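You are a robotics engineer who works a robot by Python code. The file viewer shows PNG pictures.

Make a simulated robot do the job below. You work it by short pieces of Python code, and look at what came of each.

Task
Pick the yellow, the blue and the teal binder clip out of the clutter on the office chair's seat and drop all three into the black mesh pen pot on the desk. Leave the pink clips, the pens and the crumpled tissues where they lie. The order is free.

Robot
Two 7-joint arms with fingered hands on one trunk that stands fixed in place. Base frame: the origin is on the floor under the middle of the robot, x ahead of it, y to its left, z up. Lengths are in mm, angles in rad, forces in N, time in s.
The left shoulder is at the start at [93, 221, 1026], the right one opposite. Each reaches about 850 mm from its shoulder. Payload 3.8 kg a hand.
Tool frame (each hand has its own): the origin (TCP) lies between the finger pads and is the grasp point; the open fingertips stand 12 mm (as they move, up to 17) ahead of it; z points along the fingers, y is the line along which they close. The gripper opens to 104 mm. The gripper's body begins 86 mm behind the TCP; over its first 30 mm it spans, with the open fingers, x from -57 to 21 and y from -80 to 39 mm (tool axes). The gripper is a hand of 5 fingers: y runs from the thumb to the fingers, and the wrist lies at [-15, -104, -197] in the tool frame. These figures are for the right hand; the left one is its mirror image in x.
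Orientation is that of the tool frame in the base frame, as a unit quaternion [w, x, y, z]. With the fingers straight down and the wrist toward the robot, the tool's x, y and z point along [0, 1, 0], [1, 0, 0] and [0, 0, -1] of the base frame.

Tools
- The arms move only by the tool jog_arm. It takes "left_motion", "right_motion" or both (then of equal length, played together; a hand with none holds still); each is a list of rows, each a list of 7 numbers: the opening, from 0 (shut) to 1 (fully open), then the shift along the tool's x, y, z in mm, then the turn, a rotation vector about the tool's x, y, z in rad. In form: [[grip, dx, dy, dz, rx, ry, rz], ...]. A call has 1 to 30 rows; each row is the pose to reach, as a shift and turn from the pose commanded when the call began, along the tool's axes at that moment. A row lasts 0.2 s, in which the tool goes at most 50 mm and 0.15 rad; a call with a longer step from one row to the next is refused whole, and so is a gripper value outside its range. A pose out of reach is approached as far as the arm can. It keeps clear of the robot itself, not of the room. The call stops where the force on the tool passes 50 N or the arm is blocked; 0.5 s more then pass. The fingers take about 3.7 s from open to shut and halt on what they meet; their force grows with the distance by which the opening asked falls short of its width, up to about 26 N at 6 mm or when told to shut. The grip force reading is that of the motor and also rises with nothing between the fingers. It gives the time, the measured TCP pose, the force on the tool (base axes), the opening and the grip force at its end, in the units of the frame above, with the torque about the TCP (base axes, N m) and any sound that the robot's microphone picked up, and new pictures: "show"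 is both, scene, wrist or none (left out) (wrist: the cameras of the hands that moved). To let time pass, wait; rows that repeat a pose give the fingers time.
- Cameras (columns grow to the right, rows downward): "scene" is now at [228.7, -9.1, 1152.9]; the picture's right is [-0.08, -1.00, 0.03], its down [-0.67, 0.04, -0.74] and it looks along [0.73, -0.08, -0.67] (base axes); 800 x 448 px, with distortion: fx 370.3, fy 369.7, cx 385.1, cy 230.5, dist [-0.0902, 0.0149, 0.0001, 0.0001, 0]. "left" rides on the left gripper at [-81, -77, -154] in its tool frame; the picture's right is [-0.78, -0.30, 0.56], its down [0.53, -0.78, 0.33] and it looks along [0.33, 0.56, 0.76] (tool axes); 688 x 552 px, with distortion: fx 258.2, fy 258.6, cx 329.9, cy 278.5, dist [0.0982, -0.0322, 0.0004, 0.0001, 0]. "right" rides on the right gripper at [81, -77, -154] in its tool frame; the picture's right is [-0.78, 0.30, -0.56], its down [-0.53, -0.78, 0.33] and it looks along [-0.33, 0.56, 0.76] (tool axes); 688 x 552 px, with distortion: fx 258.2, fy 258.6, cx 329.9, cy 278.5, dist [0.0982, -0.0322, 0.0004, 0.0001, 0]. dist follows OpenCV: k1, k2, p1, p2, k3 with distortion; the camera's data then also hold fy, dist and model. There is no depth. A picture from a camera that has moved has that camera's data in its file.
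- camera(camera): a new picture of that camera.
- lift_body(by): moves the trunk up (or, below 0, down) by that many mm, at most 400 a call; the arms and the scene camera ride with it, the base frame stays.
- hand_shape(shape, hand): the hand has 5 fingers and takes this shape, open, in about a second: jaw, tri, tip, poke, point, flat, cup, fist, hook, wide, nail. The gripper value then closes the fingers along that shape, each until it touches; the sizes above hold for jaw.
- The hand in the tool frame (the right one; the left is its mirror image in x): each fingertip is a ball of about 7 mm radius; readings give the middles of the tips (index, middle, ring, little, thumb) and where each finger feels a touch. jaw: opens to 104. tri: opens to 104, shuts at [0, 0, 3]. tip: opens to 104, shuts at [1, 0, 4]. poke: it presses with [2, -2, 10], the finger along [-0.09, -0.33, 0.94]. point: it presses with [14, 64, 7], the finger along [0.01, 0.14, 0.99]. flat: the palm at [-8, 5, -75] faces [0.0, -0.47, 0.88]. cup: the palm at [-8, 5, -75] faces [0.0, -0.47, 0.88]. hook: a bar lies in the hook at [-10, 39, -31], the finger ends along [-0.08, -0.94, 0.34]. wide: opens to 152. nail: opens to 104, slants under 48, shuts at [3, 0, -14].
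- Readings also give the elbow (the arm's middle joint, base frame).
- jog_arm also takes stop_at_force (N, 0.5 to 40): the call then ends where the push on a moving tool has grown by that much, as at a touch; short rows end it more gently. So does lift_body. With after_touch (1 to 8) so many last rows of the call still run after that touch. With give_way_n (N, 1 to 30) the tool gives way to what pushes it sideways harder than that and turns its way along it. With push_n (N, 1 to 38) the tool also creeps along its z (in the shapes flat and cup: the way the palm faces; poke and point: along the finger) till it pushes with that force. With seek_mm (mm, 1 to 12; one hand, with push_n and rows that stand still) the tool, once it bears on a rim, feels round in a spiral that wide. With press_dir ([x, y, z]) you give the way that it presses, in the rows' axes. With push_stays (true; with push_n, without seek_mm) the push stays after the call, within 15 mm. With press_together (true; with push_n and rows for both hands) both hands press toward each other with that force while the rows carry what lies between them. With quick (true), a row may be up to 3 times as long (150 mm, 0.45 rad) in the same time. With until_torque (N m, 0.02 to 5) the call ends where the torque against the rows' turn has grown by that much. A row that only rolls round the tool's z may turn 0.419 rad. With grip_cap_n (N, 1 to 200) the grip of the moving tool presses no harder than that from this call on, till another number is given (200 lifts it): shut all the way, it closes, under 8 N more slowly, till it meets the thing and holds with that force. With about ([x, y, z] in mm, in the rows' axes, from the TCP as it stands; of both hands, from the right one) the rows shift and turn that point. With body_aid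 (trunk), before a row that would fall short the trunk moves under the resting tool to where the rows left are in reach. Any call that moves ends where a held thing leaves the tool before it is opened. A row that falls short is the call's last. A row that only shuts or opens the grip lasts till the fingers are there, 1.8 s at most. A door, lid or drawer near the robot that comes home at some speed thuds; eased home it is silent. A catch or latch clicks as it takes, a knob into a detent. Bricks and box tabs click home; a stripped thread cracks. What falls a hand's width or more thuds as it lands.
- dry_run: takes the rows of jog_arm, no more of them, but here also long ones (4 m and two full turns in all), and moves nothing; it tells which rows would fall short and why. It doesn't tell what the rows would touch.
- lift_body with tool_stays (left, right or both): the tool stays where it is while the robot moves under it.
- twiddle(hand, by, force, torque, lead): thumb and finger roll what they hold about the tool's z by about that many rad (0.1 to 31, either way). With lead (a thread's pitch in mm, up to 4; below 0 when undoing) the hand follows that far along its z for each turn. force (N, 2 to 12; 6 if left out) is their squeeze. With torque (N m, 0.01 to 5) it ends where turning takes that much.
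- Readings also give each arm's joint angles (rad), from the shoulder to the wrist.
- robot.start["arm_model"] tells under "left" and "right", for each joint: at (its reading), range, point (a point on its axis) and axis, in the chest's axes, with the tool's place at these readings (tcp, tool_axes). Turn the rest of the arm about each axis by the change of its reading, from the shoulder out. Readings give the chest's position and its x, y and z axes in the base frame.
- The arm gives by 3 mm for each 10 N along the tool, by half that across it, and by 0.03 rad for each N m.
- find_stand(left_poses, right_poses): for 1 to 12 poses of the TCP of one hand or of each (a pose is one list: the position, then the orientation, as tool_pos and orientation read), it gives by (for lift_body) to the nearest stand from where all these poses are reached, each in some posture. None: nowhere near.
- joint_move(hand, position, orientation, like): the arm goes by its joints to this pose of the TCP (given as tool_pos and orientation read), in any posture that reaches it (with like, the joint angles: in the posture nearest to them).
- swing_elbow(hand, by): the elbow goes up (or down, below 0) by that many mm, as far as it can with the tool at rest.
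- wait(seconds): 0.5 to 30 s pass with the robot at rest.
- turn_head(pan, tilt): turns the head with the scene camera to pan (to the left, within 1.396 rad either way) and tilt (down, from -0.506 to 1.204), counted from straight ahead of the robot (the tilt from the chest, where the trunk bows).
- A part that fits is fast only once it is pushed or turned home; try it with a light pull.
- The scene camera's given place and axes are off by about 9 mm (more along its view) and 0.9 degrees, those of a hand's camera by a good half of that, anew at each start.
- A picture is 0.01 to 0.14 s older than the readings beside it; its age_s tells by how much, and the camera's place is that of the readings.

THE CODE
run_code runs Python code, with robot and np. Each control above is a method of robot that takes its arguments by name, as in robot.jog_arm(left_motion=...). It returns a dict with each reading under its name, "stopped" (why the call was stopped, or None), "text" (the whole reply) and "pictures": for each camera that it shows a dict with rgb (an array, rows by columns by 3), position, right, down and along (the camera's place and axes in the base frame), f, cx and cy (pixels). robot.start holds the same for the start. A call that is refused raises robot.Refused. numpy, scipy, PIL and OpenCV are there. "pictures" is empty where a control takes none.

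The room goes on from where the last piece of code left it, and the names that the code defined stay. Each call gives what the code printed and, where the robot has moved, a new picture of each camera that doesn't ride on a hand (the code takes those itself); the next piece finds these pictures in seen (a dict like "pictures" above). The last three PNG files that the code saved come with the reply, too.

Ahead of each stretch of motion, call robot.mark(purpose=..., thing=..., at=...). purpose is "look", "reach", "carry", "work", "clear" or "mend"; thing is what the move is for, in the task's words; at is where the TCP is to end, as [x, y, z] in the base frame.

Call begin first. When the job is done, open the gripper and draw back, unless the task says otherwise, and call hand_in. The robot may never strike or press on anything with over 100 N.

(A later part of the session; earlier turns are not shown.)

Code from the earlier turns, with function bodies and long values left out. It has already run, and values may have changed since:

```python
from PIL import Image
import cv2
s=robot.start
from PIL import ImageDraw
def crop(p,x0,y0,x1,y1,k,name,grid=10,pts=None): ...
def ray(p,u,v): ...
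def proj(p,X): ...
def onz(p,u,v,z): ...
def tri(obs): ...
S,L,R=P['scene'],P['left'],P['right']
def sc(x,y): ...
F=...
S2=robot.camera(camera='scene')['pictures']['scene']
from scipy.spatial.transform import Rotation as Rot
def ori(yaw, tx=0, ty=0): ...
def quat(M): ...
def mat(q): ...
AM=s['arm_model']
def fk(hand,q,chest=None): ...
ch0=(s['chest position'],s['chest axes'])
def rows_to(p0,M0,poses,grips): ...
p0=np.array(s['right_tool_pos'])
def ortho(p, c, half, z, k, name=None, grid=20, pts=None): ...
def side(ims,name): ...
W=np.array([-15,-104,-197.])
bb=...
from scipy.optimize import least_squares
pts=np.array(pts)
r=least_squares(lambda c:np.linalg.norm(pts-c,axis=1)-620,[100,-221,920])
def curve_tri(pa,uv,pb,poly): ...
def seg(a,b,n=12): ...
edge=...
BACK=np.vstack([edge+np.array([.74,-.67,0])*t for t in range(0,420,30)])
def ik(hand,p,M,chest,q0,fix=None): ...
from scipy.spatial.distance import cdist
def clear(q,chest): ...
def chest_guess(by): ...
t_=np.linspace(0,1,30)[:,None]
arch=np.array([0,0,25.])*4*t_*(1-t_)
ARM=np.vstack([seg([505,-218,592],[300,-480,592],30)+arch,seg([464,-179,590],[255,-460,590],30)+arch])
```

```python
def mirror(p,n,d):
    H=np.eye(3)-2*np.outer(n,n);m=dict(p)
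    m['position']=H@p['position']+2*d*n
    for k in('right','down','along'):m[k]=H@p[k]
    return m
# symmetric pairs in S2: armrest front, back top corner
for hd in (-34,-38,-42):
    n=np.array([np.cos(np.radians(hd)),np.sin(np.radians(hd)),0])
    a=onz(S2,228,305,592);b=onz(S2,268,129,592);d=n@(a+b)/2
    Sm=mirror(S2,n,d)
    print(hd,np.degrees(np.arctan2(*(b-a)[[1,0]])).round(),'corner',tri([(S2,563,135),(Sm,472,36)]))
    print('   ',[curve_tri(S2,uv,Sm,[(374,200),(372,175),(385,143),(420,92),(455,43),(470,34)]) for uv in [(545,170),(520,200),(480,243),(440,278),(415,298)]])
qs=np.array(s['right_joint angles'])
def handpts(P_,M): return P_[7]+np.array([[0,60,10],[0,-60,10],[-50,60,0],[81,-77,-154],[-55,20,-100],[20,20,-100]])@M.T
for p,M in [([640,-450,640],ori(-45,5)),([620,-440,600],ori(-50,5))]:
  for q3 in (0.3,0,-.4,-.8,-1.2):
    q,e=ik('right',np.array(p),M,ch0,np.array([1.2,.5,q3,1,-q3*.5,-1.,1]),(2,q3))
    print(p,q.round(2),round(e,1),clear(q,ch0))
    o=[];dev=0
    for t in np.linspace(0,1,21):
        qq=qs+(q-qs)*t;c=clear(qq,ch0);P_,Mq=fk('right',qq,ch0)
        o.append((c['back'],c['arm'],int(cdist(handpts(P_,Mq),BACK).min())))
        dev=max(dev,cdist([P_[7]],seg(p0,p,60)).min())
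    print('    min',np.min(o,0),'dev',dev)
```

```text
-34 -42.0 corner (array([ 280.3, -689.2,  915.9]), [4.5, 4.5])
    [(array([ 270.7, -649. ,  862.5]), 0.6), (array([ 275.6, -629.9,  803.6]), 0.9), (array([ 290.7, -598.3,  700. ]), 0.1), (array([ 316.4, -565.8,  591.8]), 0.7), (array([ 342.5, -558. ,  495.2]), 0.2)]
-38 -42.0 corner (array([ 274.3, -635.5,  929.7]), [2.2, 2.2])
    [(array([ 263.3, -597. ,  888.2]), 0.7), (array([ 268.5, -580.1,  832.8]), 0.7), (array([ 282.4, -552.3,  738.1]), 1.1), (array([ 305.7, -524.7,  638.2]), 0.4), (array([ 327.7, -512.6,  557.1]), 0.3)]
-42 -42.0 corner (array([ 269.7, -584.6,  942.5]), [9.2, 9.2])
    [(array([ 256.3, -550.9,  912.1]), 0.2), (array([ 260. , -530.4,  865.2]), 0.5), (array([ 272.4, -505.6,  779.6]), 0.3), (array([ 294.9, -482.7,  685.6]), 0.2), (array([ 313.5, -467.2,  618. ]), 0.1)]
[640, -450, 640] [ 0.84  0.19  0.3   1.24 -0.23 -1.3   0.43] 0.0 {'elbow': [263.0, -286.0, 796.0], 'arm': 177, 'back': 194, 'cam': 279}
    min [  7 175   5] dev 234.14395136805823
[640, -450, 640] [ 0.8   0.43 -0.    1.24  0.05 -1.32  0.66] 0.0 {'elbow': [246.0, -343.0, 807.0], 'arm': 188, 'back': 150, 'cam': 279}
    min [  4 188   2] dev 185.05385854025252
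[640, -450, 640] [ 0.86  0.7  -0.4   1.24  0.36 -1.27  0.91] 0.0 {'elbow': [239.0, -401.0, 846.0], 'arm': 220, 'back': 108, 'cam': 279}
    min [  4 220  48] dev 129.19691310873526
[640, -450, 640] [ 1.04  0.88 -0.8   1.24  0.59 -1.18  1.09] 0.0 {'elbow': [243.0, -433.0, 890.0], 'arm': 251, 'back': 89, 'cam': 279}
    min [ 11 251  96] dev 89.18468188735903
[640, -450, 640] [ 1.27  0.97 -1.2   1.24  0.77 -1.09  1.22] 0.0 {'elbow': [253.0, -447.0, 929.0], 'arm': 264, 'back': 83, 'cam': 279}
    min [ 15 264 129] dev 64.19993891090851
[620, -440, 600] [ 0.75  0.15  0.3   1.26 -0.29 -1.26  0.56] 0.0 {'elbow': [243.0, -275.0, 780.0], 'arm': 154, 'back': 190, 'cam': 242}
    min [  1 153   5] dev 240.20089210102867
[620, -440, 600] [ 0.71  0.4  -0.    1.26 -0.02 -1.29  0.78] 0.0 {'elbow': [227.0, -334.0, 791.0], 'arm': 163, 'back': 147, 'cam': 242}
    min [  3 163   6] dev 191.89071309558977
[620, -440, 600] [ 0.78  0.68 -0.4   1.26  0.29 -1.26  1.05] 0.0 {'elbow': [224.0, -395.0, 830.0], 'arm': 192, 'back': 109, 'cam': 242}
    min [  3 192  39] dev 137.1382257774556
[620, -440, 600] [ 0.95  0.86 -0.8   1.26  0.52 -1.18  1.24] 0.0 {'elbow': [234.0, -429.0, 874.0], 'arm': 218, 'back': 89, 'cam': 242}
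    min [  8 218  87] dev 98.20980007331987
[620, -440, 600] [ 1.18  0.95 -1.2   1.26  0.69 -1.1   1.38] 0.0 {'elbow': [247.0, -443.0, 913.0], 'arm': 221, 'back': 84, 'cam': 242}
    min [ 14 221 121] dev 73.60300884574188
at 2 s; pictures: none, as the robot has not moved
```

```python
edge=np.vstack([seg([310,-465,610],[290,-480,686]),seg([290,-480,686],[268,-505,776]),seg([268,-505,776],[252,-530,870]),seg([252,-530,870],[248,-548,930]),seg([248,-548,930],[265,-580,955])])
BACK=np.vstack([edge+np.array([.74,-.67,0])*t for t in range(0,420,30)])
for p,M in [([680,-300,950],ori(-20)),([700,-220,950],ori(-15)),([680,-330,860],ori(-30)),([680,-260,860],ori(-30)),([650,-250,1000],ori(-20))]:
  for q3 in (0.3,0,-.4,-.8,-1.2,-1.6):
    q,e=ik('right',np.array(p),M,ch0,np.array([1.2,.5,q3,1,-q3*.5,-1.,1]),(2,q3))
    o=[];dev=0;zmin=1e9
    for t in np.linspace(0,1,21):
        qq=qs+(q-qs)*t;c=clear(qq,ch0);P_,Mq=fk('right',qq,ch0)
        o.append((c['back'],c['arm'],int(cdist(handpts(P_,Mq),BACK).min())))
        dev=max(dev,cdist([P_[7]],seg(p0,p,60)).min());zmin=min(zmin,P_[7,2])
    print(p,q.round(2),round(e,1),c['elbow'],'min',np.min(o,0),'dev',int(dev),int(zmin))
ql=np.array(s['left_joint angles']);pl=np.array(s['left_tool_pos'])
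for p,M in [([600,260,1090],ori(0,-30)),([620,250,1090],ori(0,-20)),([560,260,1090],ori(0,-35))]:
  for q3 in (0,-.2):
    q,e=ik('left',np.array(p),M,ch0,np.array([1.6,.1,q3,1.5,0,-1.8,0]),(2,q3))
    T=np.array([fk('left',ql+(q-ql)*t,ch0)[0] for t in np.linspace(0,1,21)])
    print(p,q.round(2),round(e,1),T[-1,3].round(),'ymax',T[:,:,1].max().round(),'zmin',T[:,7,2].min().round())
```

```text
[680, -300, 950] [ 1.37 -0.13  0.3   1.45 -0.46 -1.8  -0.06] 0.0 [361.0, -193.0, 913.0] min [ 17 215   7] dev 295 810
[680, -300, 950] [ 1.33  0.16 -0.    1.45 -0.06 -1.86  0.2 ] 0.0 [355.0, -268.0, 904.0] min [ 31 233  45] dev 242 850
[680, -300, 950] [ 1.41  0.51 -0.4   1.45  0.43 -1.8   0.53] 0.0 [337.0, -354.0, 935.0] min [ 45 279 110] dev 172 898
[680, -300, 950] [ 1.6   0.74 -0.8   1.45  0.77 -1.66  0.74] 0.0 [319.0, -403.0, 985.0] min [ 60 324 159] dev 118 926
[680, -300, 950] [ 1.85  0.86 -1.2   1.45  1.01 -1.52  0.85] 0.0 [304.0, -424.0, 1034.0] min [ 71 352 180] dev 79 937
[680, -300, 950] [ 2.13  0.89 -1.6   1.45  1.21 -1.37  0.93] 0.0 [292.0, -429.0, 1079.0] min [ 77 366 191] dev 52 939
[700, -220, 950] [ 1.41 -0.29  0.3   1.37 -0.55 -1.73 -0.04] 0.0 [358.0, -145.0, 928.0] min [ 11 208   4] dev 332 775
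[700, -220, 950] [ 1.37 -0.04 -0.    1.37 -0.19 -1.82  0.18] 0.0 [363.0, -211.0, 914.0] min [ 25 220  21] dev 283 814
[700, -220, 950] [ 1.44  0.3  -0.4   1.37  0.3  -1.8   0.49] 0.0 [360.0, -297.0, 934.0] min [ 38 255  90] dev 215 867
[700, -220, 950] [ 1.62  0.54 -0.8   1.37  0.69 -1.68  0.73] 0.0 [350.0, -353.0, 982.0] min [ 50 297 144] dev 158 905
[700, -220, 950] [ 1.86  0.67 -1.2   1.37  0.98 -1.52  0.87] 0.0 [338.0, -380.0, 1035.0] min [ 62 326 172] dev 114 926
[700, -220, 950] [ 2.12  0.7  -1.6   1.37  1.22 -1.36  0.95] 0.0 [326.0, -387.0, 1086.0] min [ 67 342 185] dev 81 932
[680, -330, 860] [ 1.17 -0.1   0.3   1.49 -0.47 -1.65  0.1 ] 0.0 [334.0, -201.0, 861.0] min [ 19 205   6] dev 286 766
[680, -330, 860] [ 1.13  0.2  -0.    1.49 -0.11 -1.73  0.36] 0.0 [323.0, -280.0, 854.0] min [ 31 220  32] dev 232 802
[680, -330, 860] [ 1.2   0.56 -0.4   1.49  0.34 -1.69  0.7 ] 0.0 [308.0, -368.0, 892.0] min [ 42 266 103] dev 161 840
[680, -330, 860] [ 1.4   0.79 -0.8   1.49  0.65 -1.58  0.92] 0.0 [298.0, -414.0, 946.0] min [ 56 316 152] dev 107 856
[680, -330, 860] [ 1.67  0.91 -1.2   1.49  0.87 -1.45  1.05] 0.0 [292.0, -434.0, 996.0] min [ 67 348 180] dev 69 859
[680, -330, 860] [ 1.95  0.94 -1.6   1.49  1.04 -1.32  1.14] 0.0 [288.0, -439.0, 1041.0] min [ 74 363 191] dev 42 858
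[680, -260, 860] [ 1.17 -0.3   0.3   1.52 -0.66 -1.63  0.13] 0.0 [325.0, -143.0, 866.0] min [  6 195   9] dev 325 730
[680, -260, 860] [ 1.12 -0.   -0.    1.52 -0.31 -1.76  0.37] 0.0 [327.0, -221.0, 849.0] min [ 24 207  13] dev 273 768
[680, -260, 860] [ 1.2   0.39 -0.4   1.52  0.18 -1.78  0.73] 0.0 [325.0, -321.0, 877.0] min [ 41 242  85] dev 199 818
[680, -260, 860] [ 1.4   0.64 -0.8   1.52  0.55 -1.68  1.  ] 0.0 [321.0, -379.0, 934.0] min [ 52 292 137] dev 140 847
[680, -260, 860] [ 1.66  0.77 -1.2   1.52  0.81 -1.54  1.16] 0.0 [318.0, -405.0, 990.0] min [ 63 328 171] dev 95 857
[680, -260, 860] [ 1.95  0.81 -1.6   1.52  1.01 -1.4   1.28] 0.0 [314.0, -412.0, 1044.0] min [ 70 345 187] dev 64 857
[650, -250, 1000] [ 1.45 -0.29  0.3   1.54 -0.64 -1.91 -0.1 ] 0.0 [362.0, -147.0, 937.0] min [ 23 210   9] dev 314 811
[650, -250, 1000] [ 1.4  -0.03  0.04  1.54 -0.28 -2.01  0.13] 1.7 [366.0, -214.0, 921.0] min [ 35 223  27] dev 270 848
[650, -250, 1000] [ 1.49  0.42 -0.4   1.54  0.38 -1.99  0.58] 0.0 [354.0, -329.0, 950.0] min [ 48 273 105] dev 186 916
[650, -250, 1000] [ 1.69  0.68 -0.8   1.54  0.79 -1.84  0.83] 0.0 [333.0, -387.0, 1004.0] min [ 65 321 157] dev 129 954
[650, -250, 1000] [ 1.96  0.8  -1.2   1.54  1.05 -1.67  0.96] 0.0 [312.0, -412.0, 1057.0] min [ 74 351 181] dev 89 976
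[650, -250, 1000] [ 2.25  0.84 -1.6   1.54  1.26 -1.5   1.03] 0.0 [294.0, -418.0, 1106.0] min [ 79 365 192] dev 62 984
[600, 260, 1090] [ 1.25  0.33  0.    2.06  0.34 -1.82  0.16] 0.0 [335. 317. 891.] ymax 317.0 zmin 1090.0
[600, 260, 1090] [ 1.29  0.69 -0.2   2.06  0.62 -1.67  0.45] 0.0 [300. 402. 926.] ymax 402.0 zmin 1088.0
[620, 250, 1090] [ 1.4   0.19  0.    1.84  0.2  -1.95  0.05] 0.0 [362. 276. 924.] ymax 276.0 zmin 1090.0
[620, 250, 1090] [ 1.43  0.47 -0.2   1.84  0.51 -1.86  0.31] 0.0 [342. 349. 942.] ymax 349.0 zmin 1090.0
[560, 260, 1090] [ 1.15  0.52  0.    2.25  0.49 -1.77  0.33] 0.0 [302. 367. 881.] ymax 367.0 zmin 1090.0
[560, 260, 1090] [ 1.21  0.96 -0.2   2.25  0.76 -1.54  0.65] 0.0 [246. 457. 943.] ymax 457.0 zmin 1079.0
at 2 s; pictures: none, as the robot has not moved
```

```python
from scipy.optimize import minimize
import time
def rotm(a,t):
    K=np.array([[0,-a[2],a[1]],[a[2],0,-a[0]],[-a[1],a[0],0]]);return np.eye(3)+np.sin(t)*K+(1-np.cos(t))*K@K
DESK=np.vstack([seg([520,-65,725],[1100,-65,725],40),seg([520,-65,725],[520,300,725],25)])
POT=np.array([[699+46*np.cos(a),65+46*np.sin(a),z] for a in np.linspace(0,6.28,20) for z in (760,790,818)])
def pathinfo(qa,qb,ch,n=13):
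    o=[];T=[]
    for t in np.linspace(0,1,n):
        qq=qa+(qb-qa)*t;P_,Mq=fk('right',qq,ch)
        A=np.vstack([seg(P_[2],P_[3],5),seg(P_[3],P_[4],4),seg(P_[4],P_[5],8),P_[6:7]]);H=handpts(P_,Mq)
        o.append((cdist(A,BACK).min(),cdist(A,ARM).min(),cdist(H,BACK).min(),cdist(H,ARM).min(),cdist(np.vstack([H,A]),DESK).min(),cdist(H,POT).min()));T.append(P_[7])
    T=np.array(T);dev=cdist(T,seg(T[0],T[-1],40)).min(1).max()
    return np.min(o,0),dev,T
qh,e=ik('right',np.array([590,-440,530]),ori(-53,3),ch0,np.array([1.,.5,-.5,1,.3,-1.,1.3]),(2,-.5));print(qh.round(2),e,clear(qh,ch0))
def cost(q):
    m1,d1,T1=pathinfo(qs,q,ch0,9);m2,d2,T2=pathinfo(q,qh,ch0,9)
    Mq=fk('right',q,ch0)[1]
    ln=sum(np.linalg.norm(np.diff(T,axis=0),axis=1).sum() for T in(T1,T2))
    return max(0,120-m1[0])**2+max(0,105-m2[0])**2+max(0,130-min(m1[2],m2[2]))**2+max(0,max(d1,d2)-130)**2+.5*ln+300*(1+Mq[2,2])+10*((q-qs)**2).sum()+10*((q-qh)**2).sum()
lo,hi=np.array(AM['right']['range']).T
for q0 in ([2.5,1.1,-1.6,1.5,1.2,-1.4,.9],[.8,.6,.8,1.9,.5,-1.8,.6],[2,.8,-.5,1.5,.8,-1.7,.6]):
    t0=time.time();r=minimize(cost,q0,method='L-BFGS-B',bounds=list(zip(lo+.12,hi-.12)),options=dict(maxiter=25,eps=1e-3));q=r.x
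    P_,Mq=fk('right',q,ch0)
    print(round(r.fun),q.round(2),P_[3].round(),P_[7].round(),Mq[:,2].round(2),[(m.round(),round(d)) for m,d,T in (pathinfo(qs,q,ch0,25),pathinfo(q,qh,ch0,25))],time.time()-t0)
```

```text
[ 0.68  0.69 -0.5   1.22  0.22 -1.12  1.25] 0.00033752834169049076 {'elbow': [204.0, -396.0, 818.0], 'arm': 141, 'back': 102, 'cam': 180}
599 [ 2.07  1.26 -1.05  1.64  1.38 -1.89  0.53] [ 199. -492. 1062.] [ 507. -420. 1065.] [-0.17  0.02 -0.99] [(array([118., 422., 197., 440., 469., 510.]), 22), (array([102., 142., 149., 169., 270., 353.]), 115)] 1.0715723037719727
1092 [ 0.86  1.34 -0.12  2.39  1.16 -1.84  0.49] [ 155. -504.  981.] [ 430. -333.  929.] [-0.09 -0.37 -0.92] [(array([115., 406., 189., 302., 326., 413.]), 24), (array([ 80., 142., 149., 155., 273., 358.]), 92)] 1.337625503540039
601 [ 2.06  1.26 -1.01  1.63  1.45 -1.89  0.34] [ 200. -491. 1063.] [ 498. -410. 1075.] [-0.17 -0.03 -0.98] [(array([118., 422., 196., 444., 464., 502.]), 25), (array([102., 142., 149., 169., 270., 352.]), 117)] 1.3454458713531494
at 2 s; pictures: none, as the robot has not moved
```

```python
st=dict(s)
def upd(r,show=True):
    st.update({k:v for k,v in r.items() if k not in('pictures','text')})
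    if show:
        print('stopped',r.get('stopped'),'t',st['time_s'],'pos',st['right_tool_pos'],'q',st['right_joint angles'],'elbow',st['right_elbow'],'F',st['right_force'],'gap',st['right_finger_gap'],'gf',st['right_finger_force'],'chest',st['chest position'])
        print('  tips',st['right_fingertips'],{k:v for k,v in r.items() if k not in s and k!='pictures'})
    return r
def chest(): return (st['chest position'],st['chest axes'])
def cur(): return np.array(st['right_tool_pos']),mat(st['right_orientation'])
def curq(): return np.array(st['right_joint angles'])
def jm(q):
    P_,Mq=fk('right',q,chest());U,_,V=np.linalg.svd(Mq)
    return upd(robot.joint_move(hand='right',position=[float(v) for v in P_[7]],orientation=[float(v) for v in quat(U@V)],like=[float(v) for v in q]))
qa=np.array([2.15,1.2,-1.15,1.62,1.32,-1.78,0.6])
qh,e=ik('right',np.array([590,-440,530]),ori(-53,3),ch0,np.array([1.,.5,-.4,1,.3,-1.,1.3]),(2,-.35))
print(fk('right',qa,ch0)[0][7],qh,[(m.round(),round(d)) for m,d,T in (pathinfo(qs,qa,ch0,25),pathinfo(qa,qh,ch0,25))])
if pathinfo(qs,qa,ch0,25)[0][0]>105:
    robot.mark(purpose='reach',thing='blue binder clip',at=[560,-437,432])
    upd(robot.hand_shape(shape='tip',hand='right'))
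    r=jm(qa);print(r['text'])
    R1=robot.camera(camera='right')['pictures']['right'];Image.fromarray(R1['rgb']).save('r.png')
```

```text
[ 544.82192145 -399.88205956 1080.65681893] [ 0.63344136  0.60414599 -0.35001054  1.22255771  0.12975525 -1.1376269
  1.15736843] [(array([110., 415., 198., 439., 462., 492.]), 32), (array([110., 135., 149., 169., 264., 336.]), 126)]
stopped None t 2.4 pos [330.1, -421.0, 1105.1] q [-0.236, 1.428, 1.648, 2.049, 1.747, -2.011, 0.372] elbow [83.9, -515.8, 1016.2] F [0.0, 0.4, 0.0] gap 103.1 gf 0.1 chest [53.8, -0.1, 1036.8]
  tips [[1.3, 57.6, 2.7], [-9.0, -2.8, -45.9], [-24.7, -6.8, -53.4], [-37.0, -9.1, -56.6], [0.1, -58.8, 2.7]] {}
stopped None t 7.6 pos [544.0, -399.0, 1080.5] q [2.053, 1.187, -1.028, 1.628, 1.283, -1.813, 0.593] elbow [220.9, -482.1, 1065.8] F [0.3, -0.4, -0.2] gap 103.6 gf 0.1 chest [54.6, -0.4, 1037.5]
  tips [[0.9, 57.8, 2.2], [-8.8, -3.9, -46.9], [-25.8, -6.9, -54.4], [-36.0, -7.8, -60.2], [0.1, -60.5, 1.8]] {}
time_s: 7.6
left_tool_pos: [531.1, -30.5, 1092.2]
left_orientation: [0.0, 0.707, 0.707, 0.0]
left_force: [0.0, 0.2, -0.2]
left_torque: [-0.02, 0.02, 0.02]
left_finger_gap: 103.7
left_finger_force: 0.1
left_shape: jaw
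left_fingertips: [[-4.9, 57.9, 3.1], [10.7, 58.4, 3.6], [27.7, 59.9, 0.1], [43.2, 56.9, -18.9], [0.3, -58.9, 2.2]]
left_joint angles: [2.044, 0.169, -0.979, 1.546, 1.045, -2.009, 1.115]
left_elbow: [378.7, 247.6, 1096.9]
right_tool_pos: [544.0, -399.0, 1080.5]
right_orientation: [-0.018, 0.8, 0.6, -0.015]
right_force: [0.3, -0.4, -0.2]
right_torque: [-0.01, -0.02, -0.02]
right_finger_gap: 103.6
right_finger_force: 0.1
right_shape: tip
right_fingertips: [[0.9, 57.8, 2.2], [-8.8, -3.9, -46.9], [-25.8, -6.9, -54.4], [-36.0, -7.8, -60.2], [0.1, -60.5, 1.8]]
right_joint angles: [2.053, 1.187, -1.028, 1.628, 1.283, -1.813, 0.593]
right_elbow: [220.9, -482.1, 1065.8]
trunk travel left (down, up): [-120.0, 336.0]
chest position: [54.6, -0.4, 1037.5]
chest axes: [[0.957, 0.0, -0.29], [0.0, 1.0, 0.0001], [0.29, -0.0001, 0.957]]
head pan, tilt: [-0.85, 0.599]
at 8 s; pictures: scene, r.png
```

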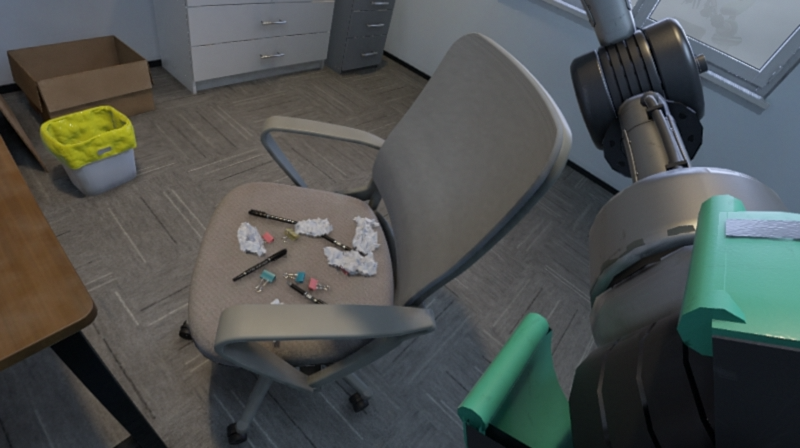

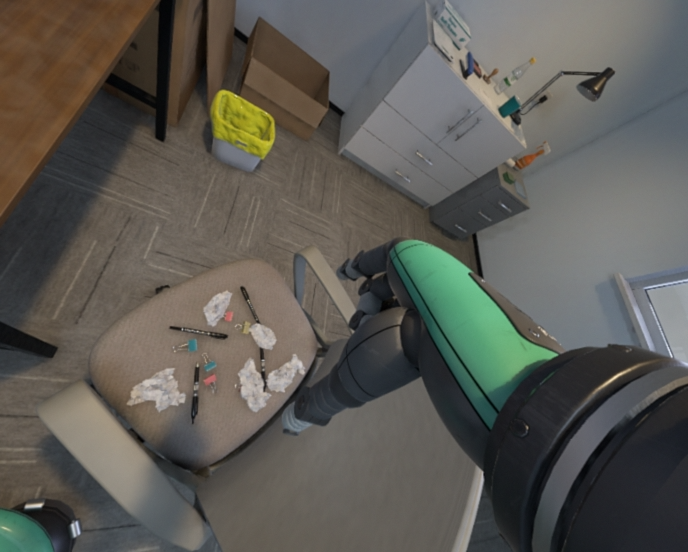

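```python
crop(R1,20,240,400,552,3,'a.png',20,pts=proj(R1,np.vstack([ARM,edge[:30]])))
crop(R,100,230,460,500,3,'b.png',20,pts=proj(R,np.vstack([ARM,edge])))
side([ortho(p,(620,-445),120,432,3.2) for p in (R1,R)],'c.png')
p,M=cur()
for path in [[([590,-440,530],ori(-53,3)),([560,-437,425],ori(-53,3))],[([640,-380,600],ori(10)),([607,-383,428],ori(18))],[([700,-250,850],ori(0,-15)),([699,65,845],ori(20,-25))],[([700,-250,850],ori(0,-15)),([699,65,845],ori(20,-15))],[([700,-250,850],ori(0,-15)),([699,65,845],ori(20,0))]]:
    print(robot.dry_run(right_motion=rows_to(p,M,path,[1]*len(path)))['text'].split('\n')[0])
print([(m.round(),round(d)) for m,d,T in [pathinfo(curq(),qh,chest(),25)]])
```

```text
every row is in reach
every row is in reach
every row is in reach
every row is in reach
right hand would fall short: row 2 (row 2: the arm would meet the other arm; short by 49.0 mm and 0.07 rad; another posture of the arm reaches the last pose; with body_aid the robot looks for a place from which the rows are in reach)
[(array([111., 136., 150., 170., 267., 342.]), 120)]
at 8 s; pictures: scene, a.png, b.png, c.png
```

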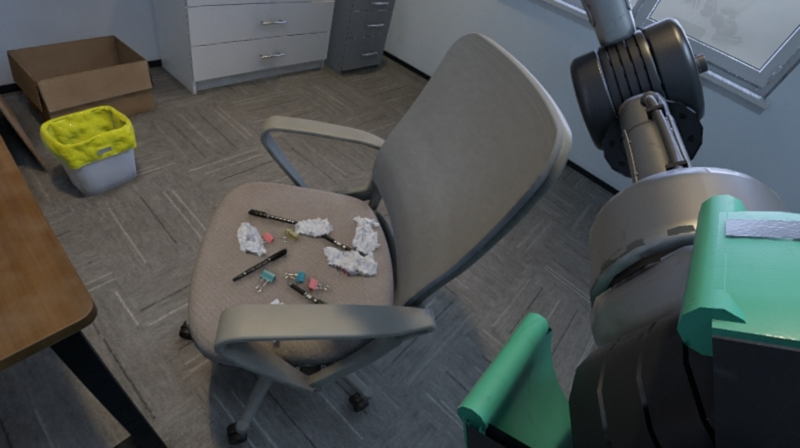

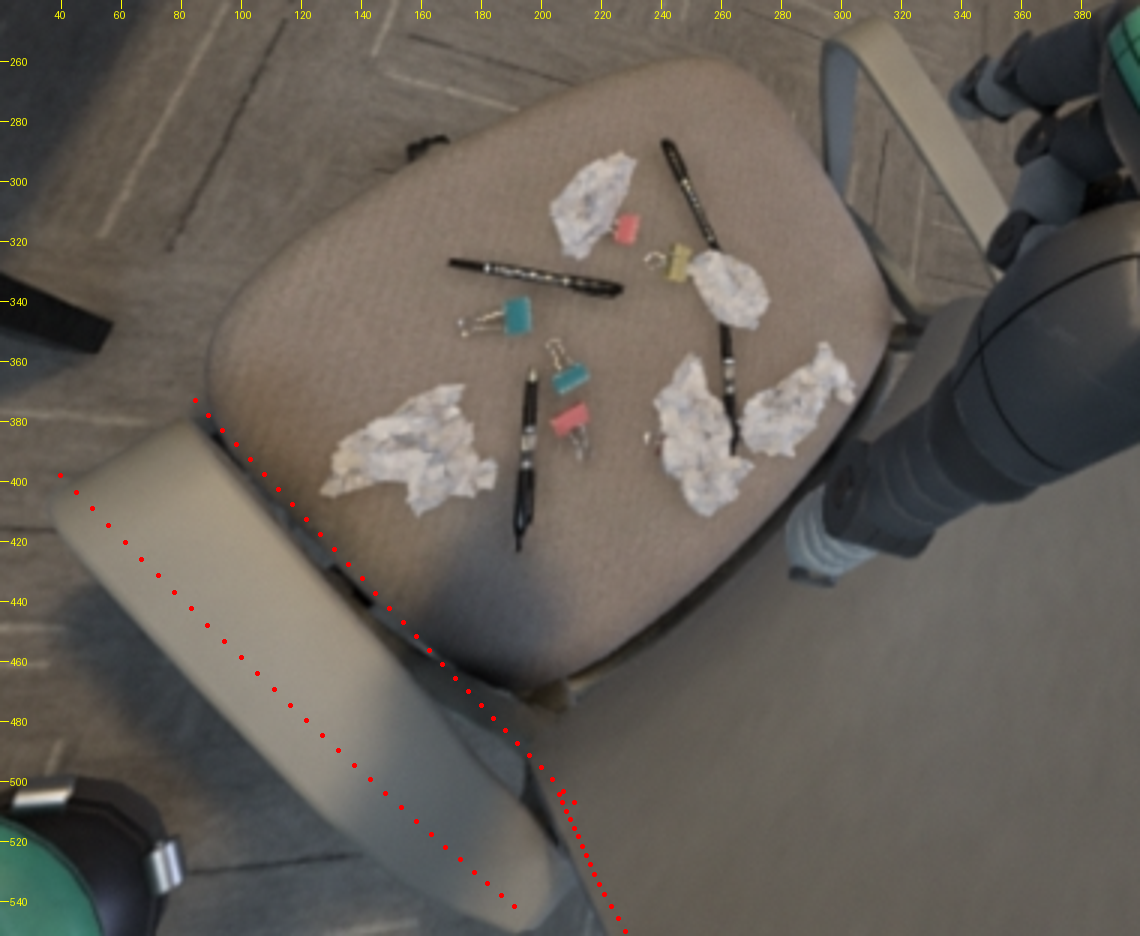

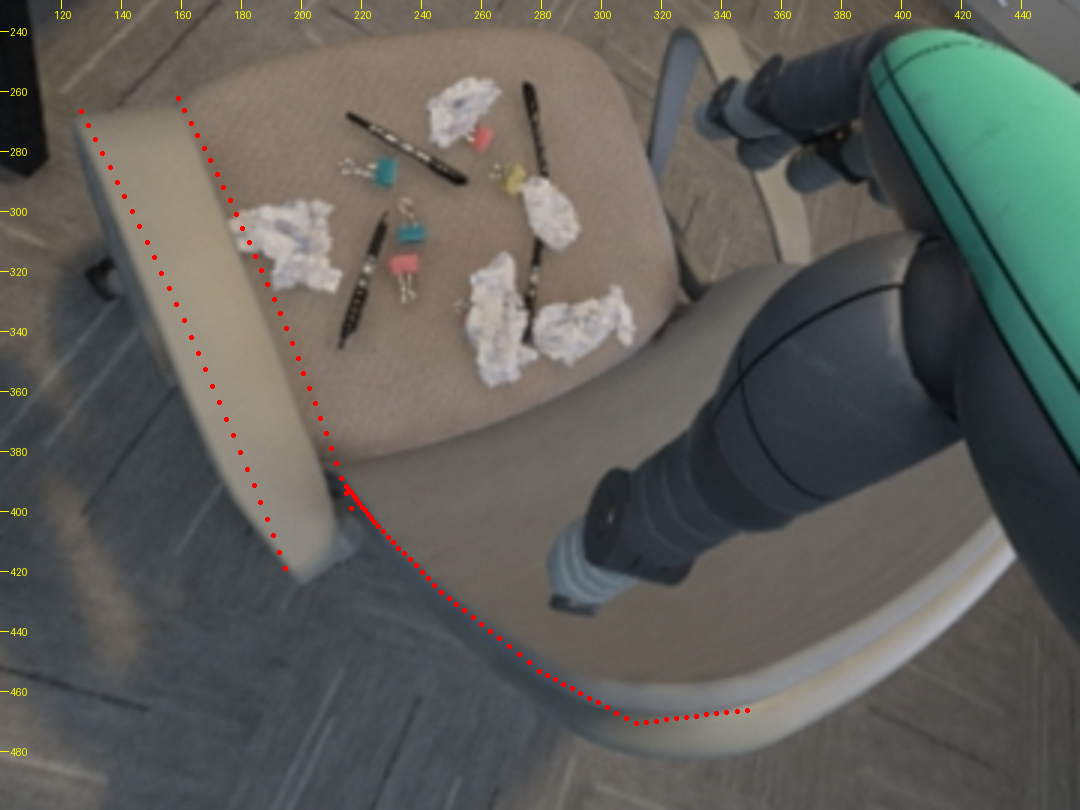

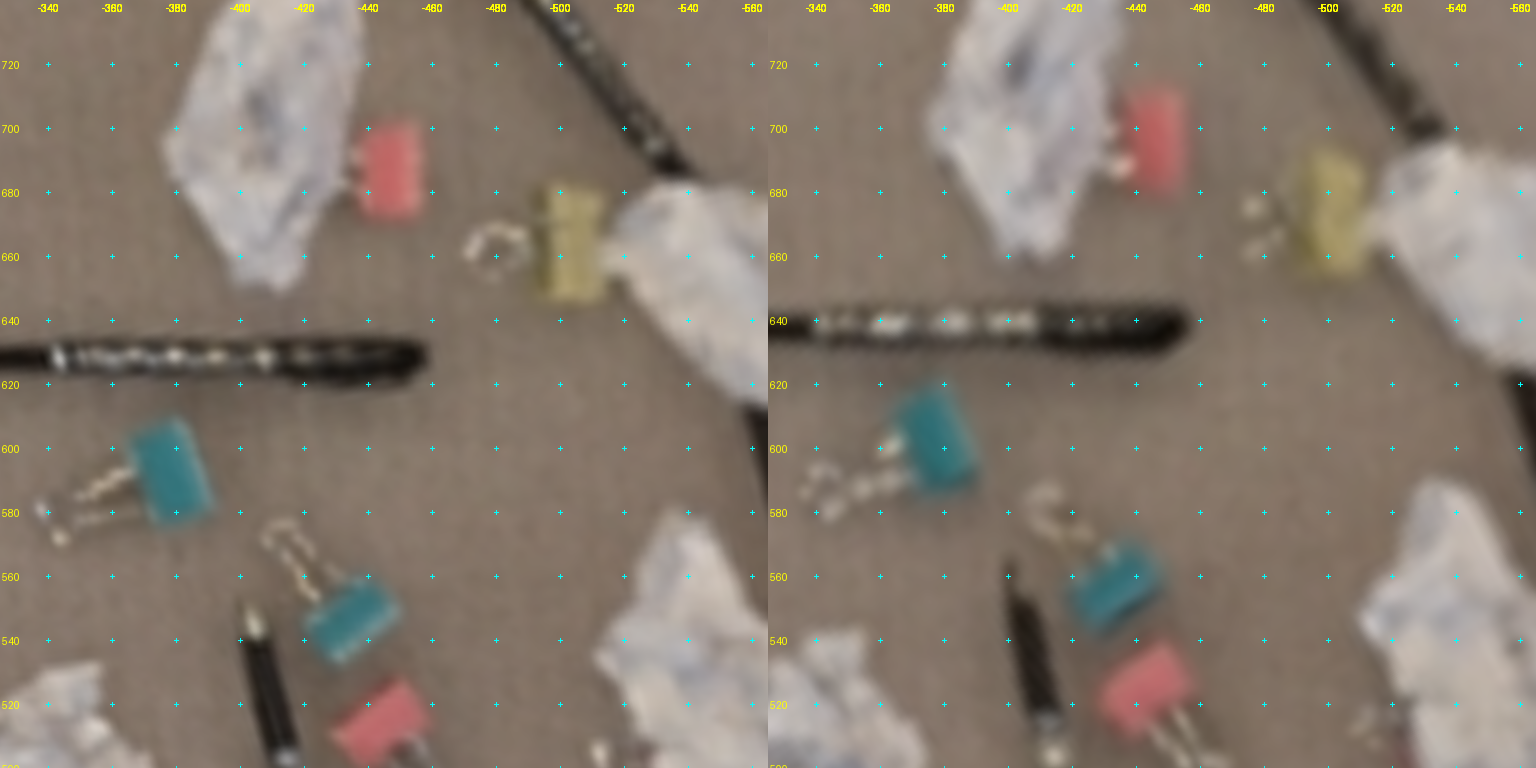

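```python
qh,e=ik('right',np.array([595,-440,570]),ori(-53,3),chest(),np.array([1.,.5,-.4,1,.3,-1.,1.3]),(2,-.3))
m,d,T=pathinfo(curq(),qh,chest(),25);print(qh,m,d)
if m[0]>100:
    jm(qh)
    R2=robot.camera(camera='right')['pictures']['right'];crop(R2,0,100,500,552,2,'r.png',20)
    print(clear(curq(),chest()))
```

```text
[ 0.63101709  0.62569314 -0.300013    1.32757831  0.1501261  -1.24085077
  1.11567361] [111.27794199 162.11095241 155.60377346 157.52215491 268.56989809
 339.72591723] 108.48668770367712
stopped None t 10.7 pos [594.9, -440.4, 570.7] q [0.62, 0.609, -0.271, 1.335, 0.131, -1.243, 1.1] elbow [197.9, -383.0, 803.5] F [-0.2, 0.7, -0.4] gap 103.6 gf 0.1 chest [55.7, -0.4, 1036.5]
  tips [[0.9, 57.8, 2.2], [-8.8, -3.9, -46.9], [-25.8, -6.9, -54.4], [-36.0, -7.8, -60.2], [0.1, -60.5, 1.8]] {}
{'elbow': [199.0, -382.0, 803.0], 'arm': 159, 'back': 112, 'cam': 205}
at 11 s; pictures: scene, r.png
```

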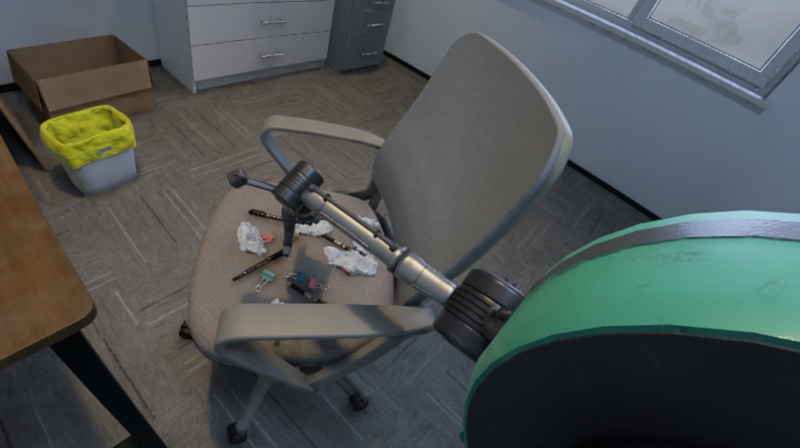

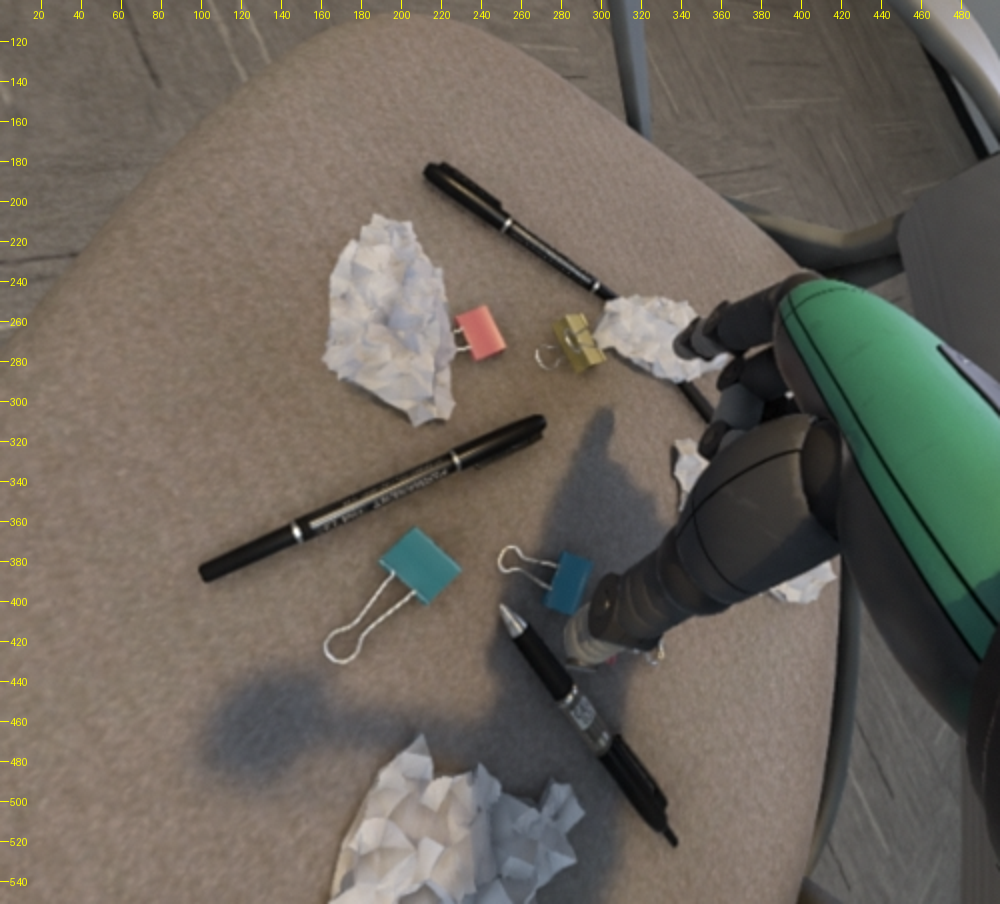

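```python
def snap(c='right',n=4):
    ps=[robot.camera(camera=c)['pictures'][c] for _ in range(n)];p=dict(ps[-1]);p['rgb']=np.mean([q['rgb'] for q in ps],0).astype('u1');return p
def bright(p,g=0.65):
    q=dict(p);q['rgb']=(255*(p['rgb']/255.)**g).astype('u1');return q
R2=snap()
crop(bright(R2),140,340,320,450,7,'a.png')
crop(bright(R2),210,230,330,330,10,'b.png')
crop(bright(R1),160,280,280,430,7,'c.png')
print({k:v for k,v in R2.items() if k!='rgb'})
```

```text
{'position': array([ 619.1, -335.6,  728.7]), 'right': array([-0.4256, -0.7256,  0.5406]), 'down': array([-0.9038,  0.311 , -0.2941]), 'along': array([ 0.0453, -0.6137, -0.7882]), 'f': 258.2, 'cx': 329.9, 'cy': 278.5, 'fy': 258.6, 'dist': array([ 0.0982, -0.0322,  0.0004,  0.0001,  0.    ]), 'model': 'radial', 'age_s': 0.027}
at 11 s; pictures: a.png, b.png, c.png
```

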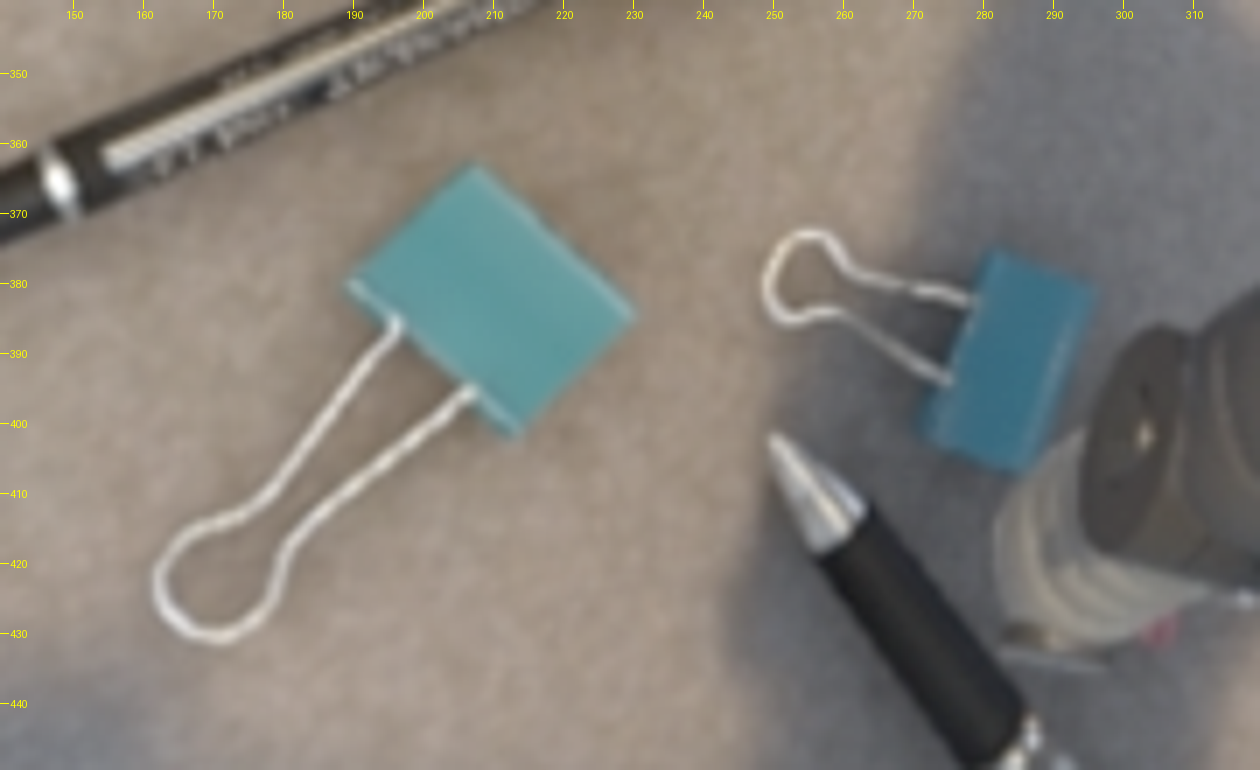

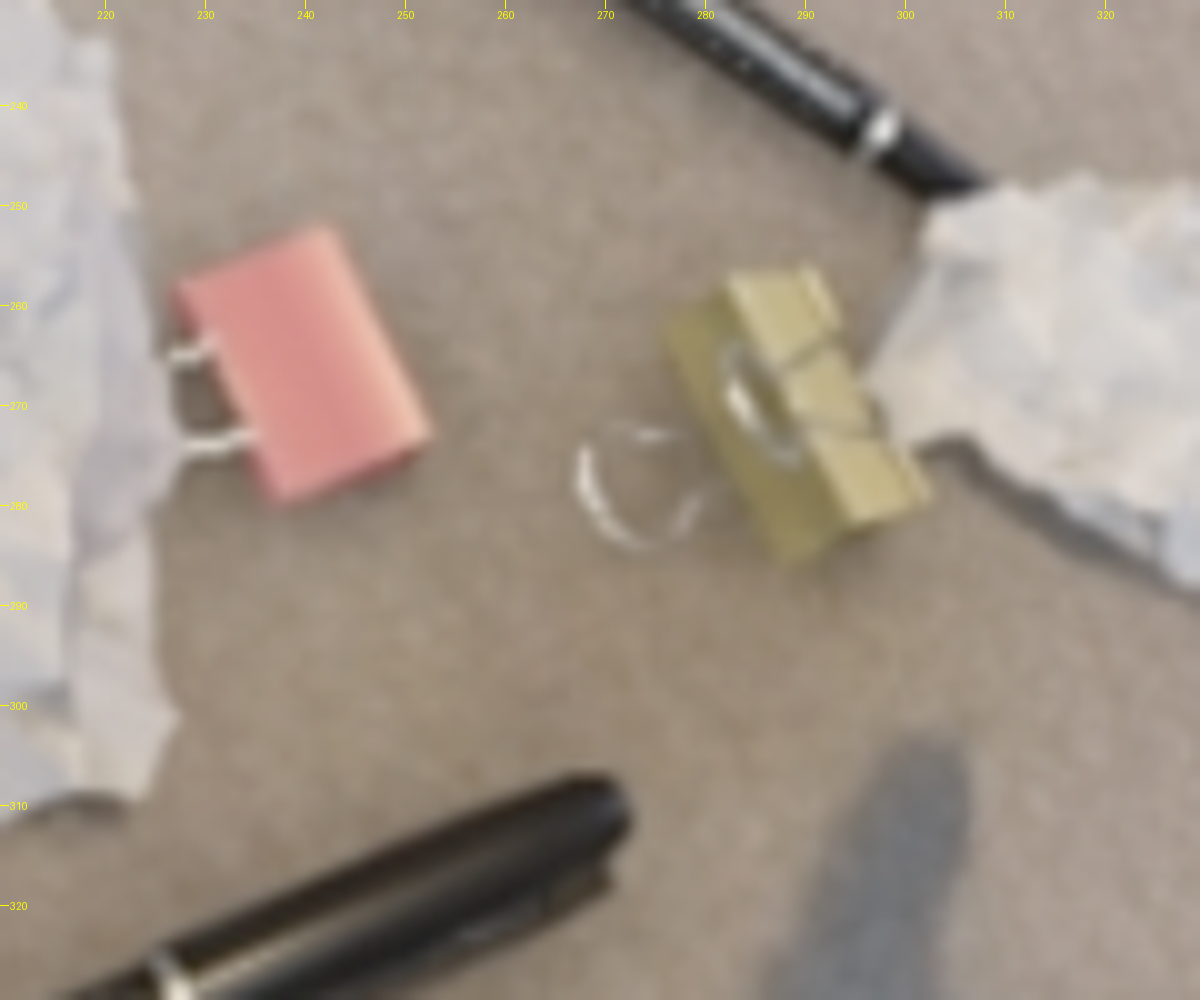

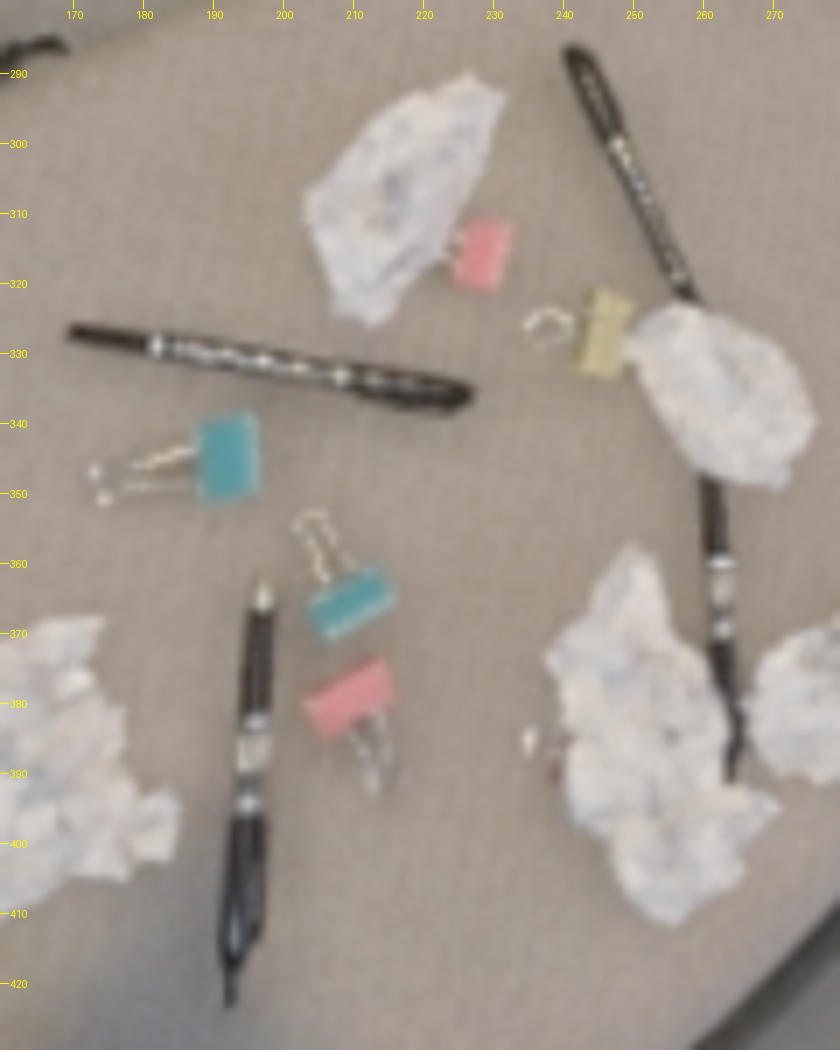

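```python
V={'S':('s',S),'S2':('s',S2),'L':('l',L),'R':('r',R),'R1':('r',R1),'R2':('r',R2)}
O={k:{'S':a,'L':b,'R':c} for k,(a,b,c) in F.items()}
def add(v,d):
    for k,uv in d.items():O.setdefault(k,{})[v]=uv
add('R2',dict(teal=(210,382),blue=(283.5,390.5),yellow=(289,271),pink1=(239.5,266),penA0=(100,386),penA1=(272,309.5),penB0=(212,183),penCtip=(249.5,401.5),penCend=(337,521),tealloop=(170.5,422),blueloop=(254.5,379),ringA0=(148,365.5),ringA1=(227,330)))
add('R1',dict(teal=(192.3,345),blue=(209.5,365.7),yellow=(245.5,327.3),pink1=(228.3,316),penA0=(169,326.8),penA1=(227,336),penB0=(241,286),penCtip=(197,362),penCend=(192.2,423.3),tealloop=(175,348.5),blueloop=(204,354.5),ringA0=(182,329),ringA1=(208.2,333.2)))
add('R',dict(penCend=(212.7,345.7),rim=(66,31.5),base=(73,80)));add('L',dict(ringA0=(576.3,274.5),ringA1=(610,258.7),rim=(346.5,301),base=(367,312)));add('S',dict(rim=(305.3,187.5),base=(310,233)))
add('S2',{k:tuple(proj(S2,[*v,432])[0]) for k,v in dict(teal=(621.5,-375),blue=(574.5,-431),pink1=(718,-444),penA1=(659,-456),yellow=(695,-497)).items()})
def corr(p,x):
    B=np.array([p['right'],p['down'],p['along']]).T;q=dict(p);q['position']=p['position']+B@x[3:6]
    B=B@Rot.from_rotvec(x[:3]).as_matrix();q['right'],q['down'],q['along']=B.T;return q
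def BA():
    global MO,X3,VC
    names=[k for k in O if len(O[k])>1];vs=list(V)
    X0=np.array([tri([(V[v][1],*uv) for v,uv in O[k].items()])[0] for k in names])
    sig=np.r_[[.011]*3,5,5,9,[.006]*3,3,3,5,[.006]*3,3,3,5,np.tile([.001]*3+[.4]*3,len(vs))];n=len(sig)
    def cams(x):
        y=x[:n]*sig;mo=dict(s=y[:6],l=y[6:12],r=y[12:18])
        return mo,{v:corr(V[v][1],mo[V[v][0]]+y[18+6*i:24+6*i]) for i,v in enumerate(vs)}
    def f(x):
        mo,C=cams(x);X=x[n:].reshape(-1,3);e=[x[:n]]
        for v in vs:
            idx=[i for i,k in enumerate(names) if v in O[k]]
            if idx:e.append(((proj(C[v],X[idx])-np.array([O[names[i]][v] for i in idx]))/0.6).ravel())
        return np.concatenate(e)
    r=least_squares(f,np.r_[np.zeros(n),X0.ravel()],loss='soft_l1',f_scale=2);MO,VC=cams(r.x);X3=dict(zip(names,r.x[n:].reshape(-1,3)))
    sd=np.sqrt(np.diag(np.linalg.inv(r.jac.T@r.jac)))[n:].reshape(-1,3)
    print('rms',np.sqrt(np.mean(r.fun[n:]**2))*.6,{k:v.round(4) for k,v in MO.items()})
    for k,d in zip(names,sd):print(k,X3[k].round(1),d.round(1))
BA()
p,M=cur();tips=p+np.array(st['right_fingertips'])@M.T
crop(bright(R2),260,240,400,450,5,'a.png',pts=np.vstack([proj(R2,tips),proj(VC['R2'],tips)]))
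print(proj(R2,tips),proj(VC['R2'],tips))
z=X3['blue'][2]
side([ortho(VC[v],X3['blue'],50,z,6,grid=10) for v in ('R2','R1','L')],'b.png')
```

```text
rms 0.277087839641307 {'s': array([ 6.7000e-03,  1.5500e-02, -4.7000e-03, -1.3200e-02,  1.1113e+00,
        8.4126e+00]), 'l': array([-0.01  ,  0.0038,  0.0031,  2.2634,  1.8138, -0.4755]), 'r': array([ 5.8000e-03,  3.1000e-03,  3.9000e-03,  2.2017e+00, -1.1648e+00,
       -4.0947e+00])}
teal [ 594.2 -375.   468.9] [2.  1.8 3.8]
blue [ 550.6 -429.6  467.1] [1.9 1.9 3.7]
yellow [ 663.7 -493.6  467.3] [2.2 2.4 4.2]
pink1 [ 685.9 -441.4  467.5] [2.3 2.2 4.5]
penA0 [ 630.3 -313.1  464.2] [2.1 1.8 4. ]
penA1 [ 629.1 -452.6  468.9] [2.  2.1 4.1]
penB0 [ 782.8 -453.8  466.6] [3.1 2.5 5. ]
penCtip [ 559.5 -398.4  464.2] [1.9 1.9 3.8]
tealloop [ 581.7 -341.2  464.3] [2.  1.8 3.8]
blueloop [ 575.4 -409.5  464.5] [1.9 1.9 3.9]
penCend [ 424.2 -427.5  468.1] [2.  1.8 3.5]
ringA0 [ 629.3 -341.6  468.7] [2.  1.8 5.5]
ringA1 [ 629.  -403.   472.2] [2.1 2.4 6.7]
rim [683.   53.6 828.8] [4.2 2.8 4.9]
base [682.4  54.9 739.5] [4.  2.7 5.3]
[[348.71166677 267.99558901]
 [385.59595407 326.17574676]
 [415.26131614 342.60471595]
 [435.82181216 351.10550135]
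 [299.14388681 420.84974095]] [[344.94163726 270.88833123]
 [379.78837676 328.05685815]
 [408.58739821 343.92811927]
 [428.48044672 352.10316338]
 [295.82072463 421.20861199]]
at 11 s; pictures: a.png, b.png
```

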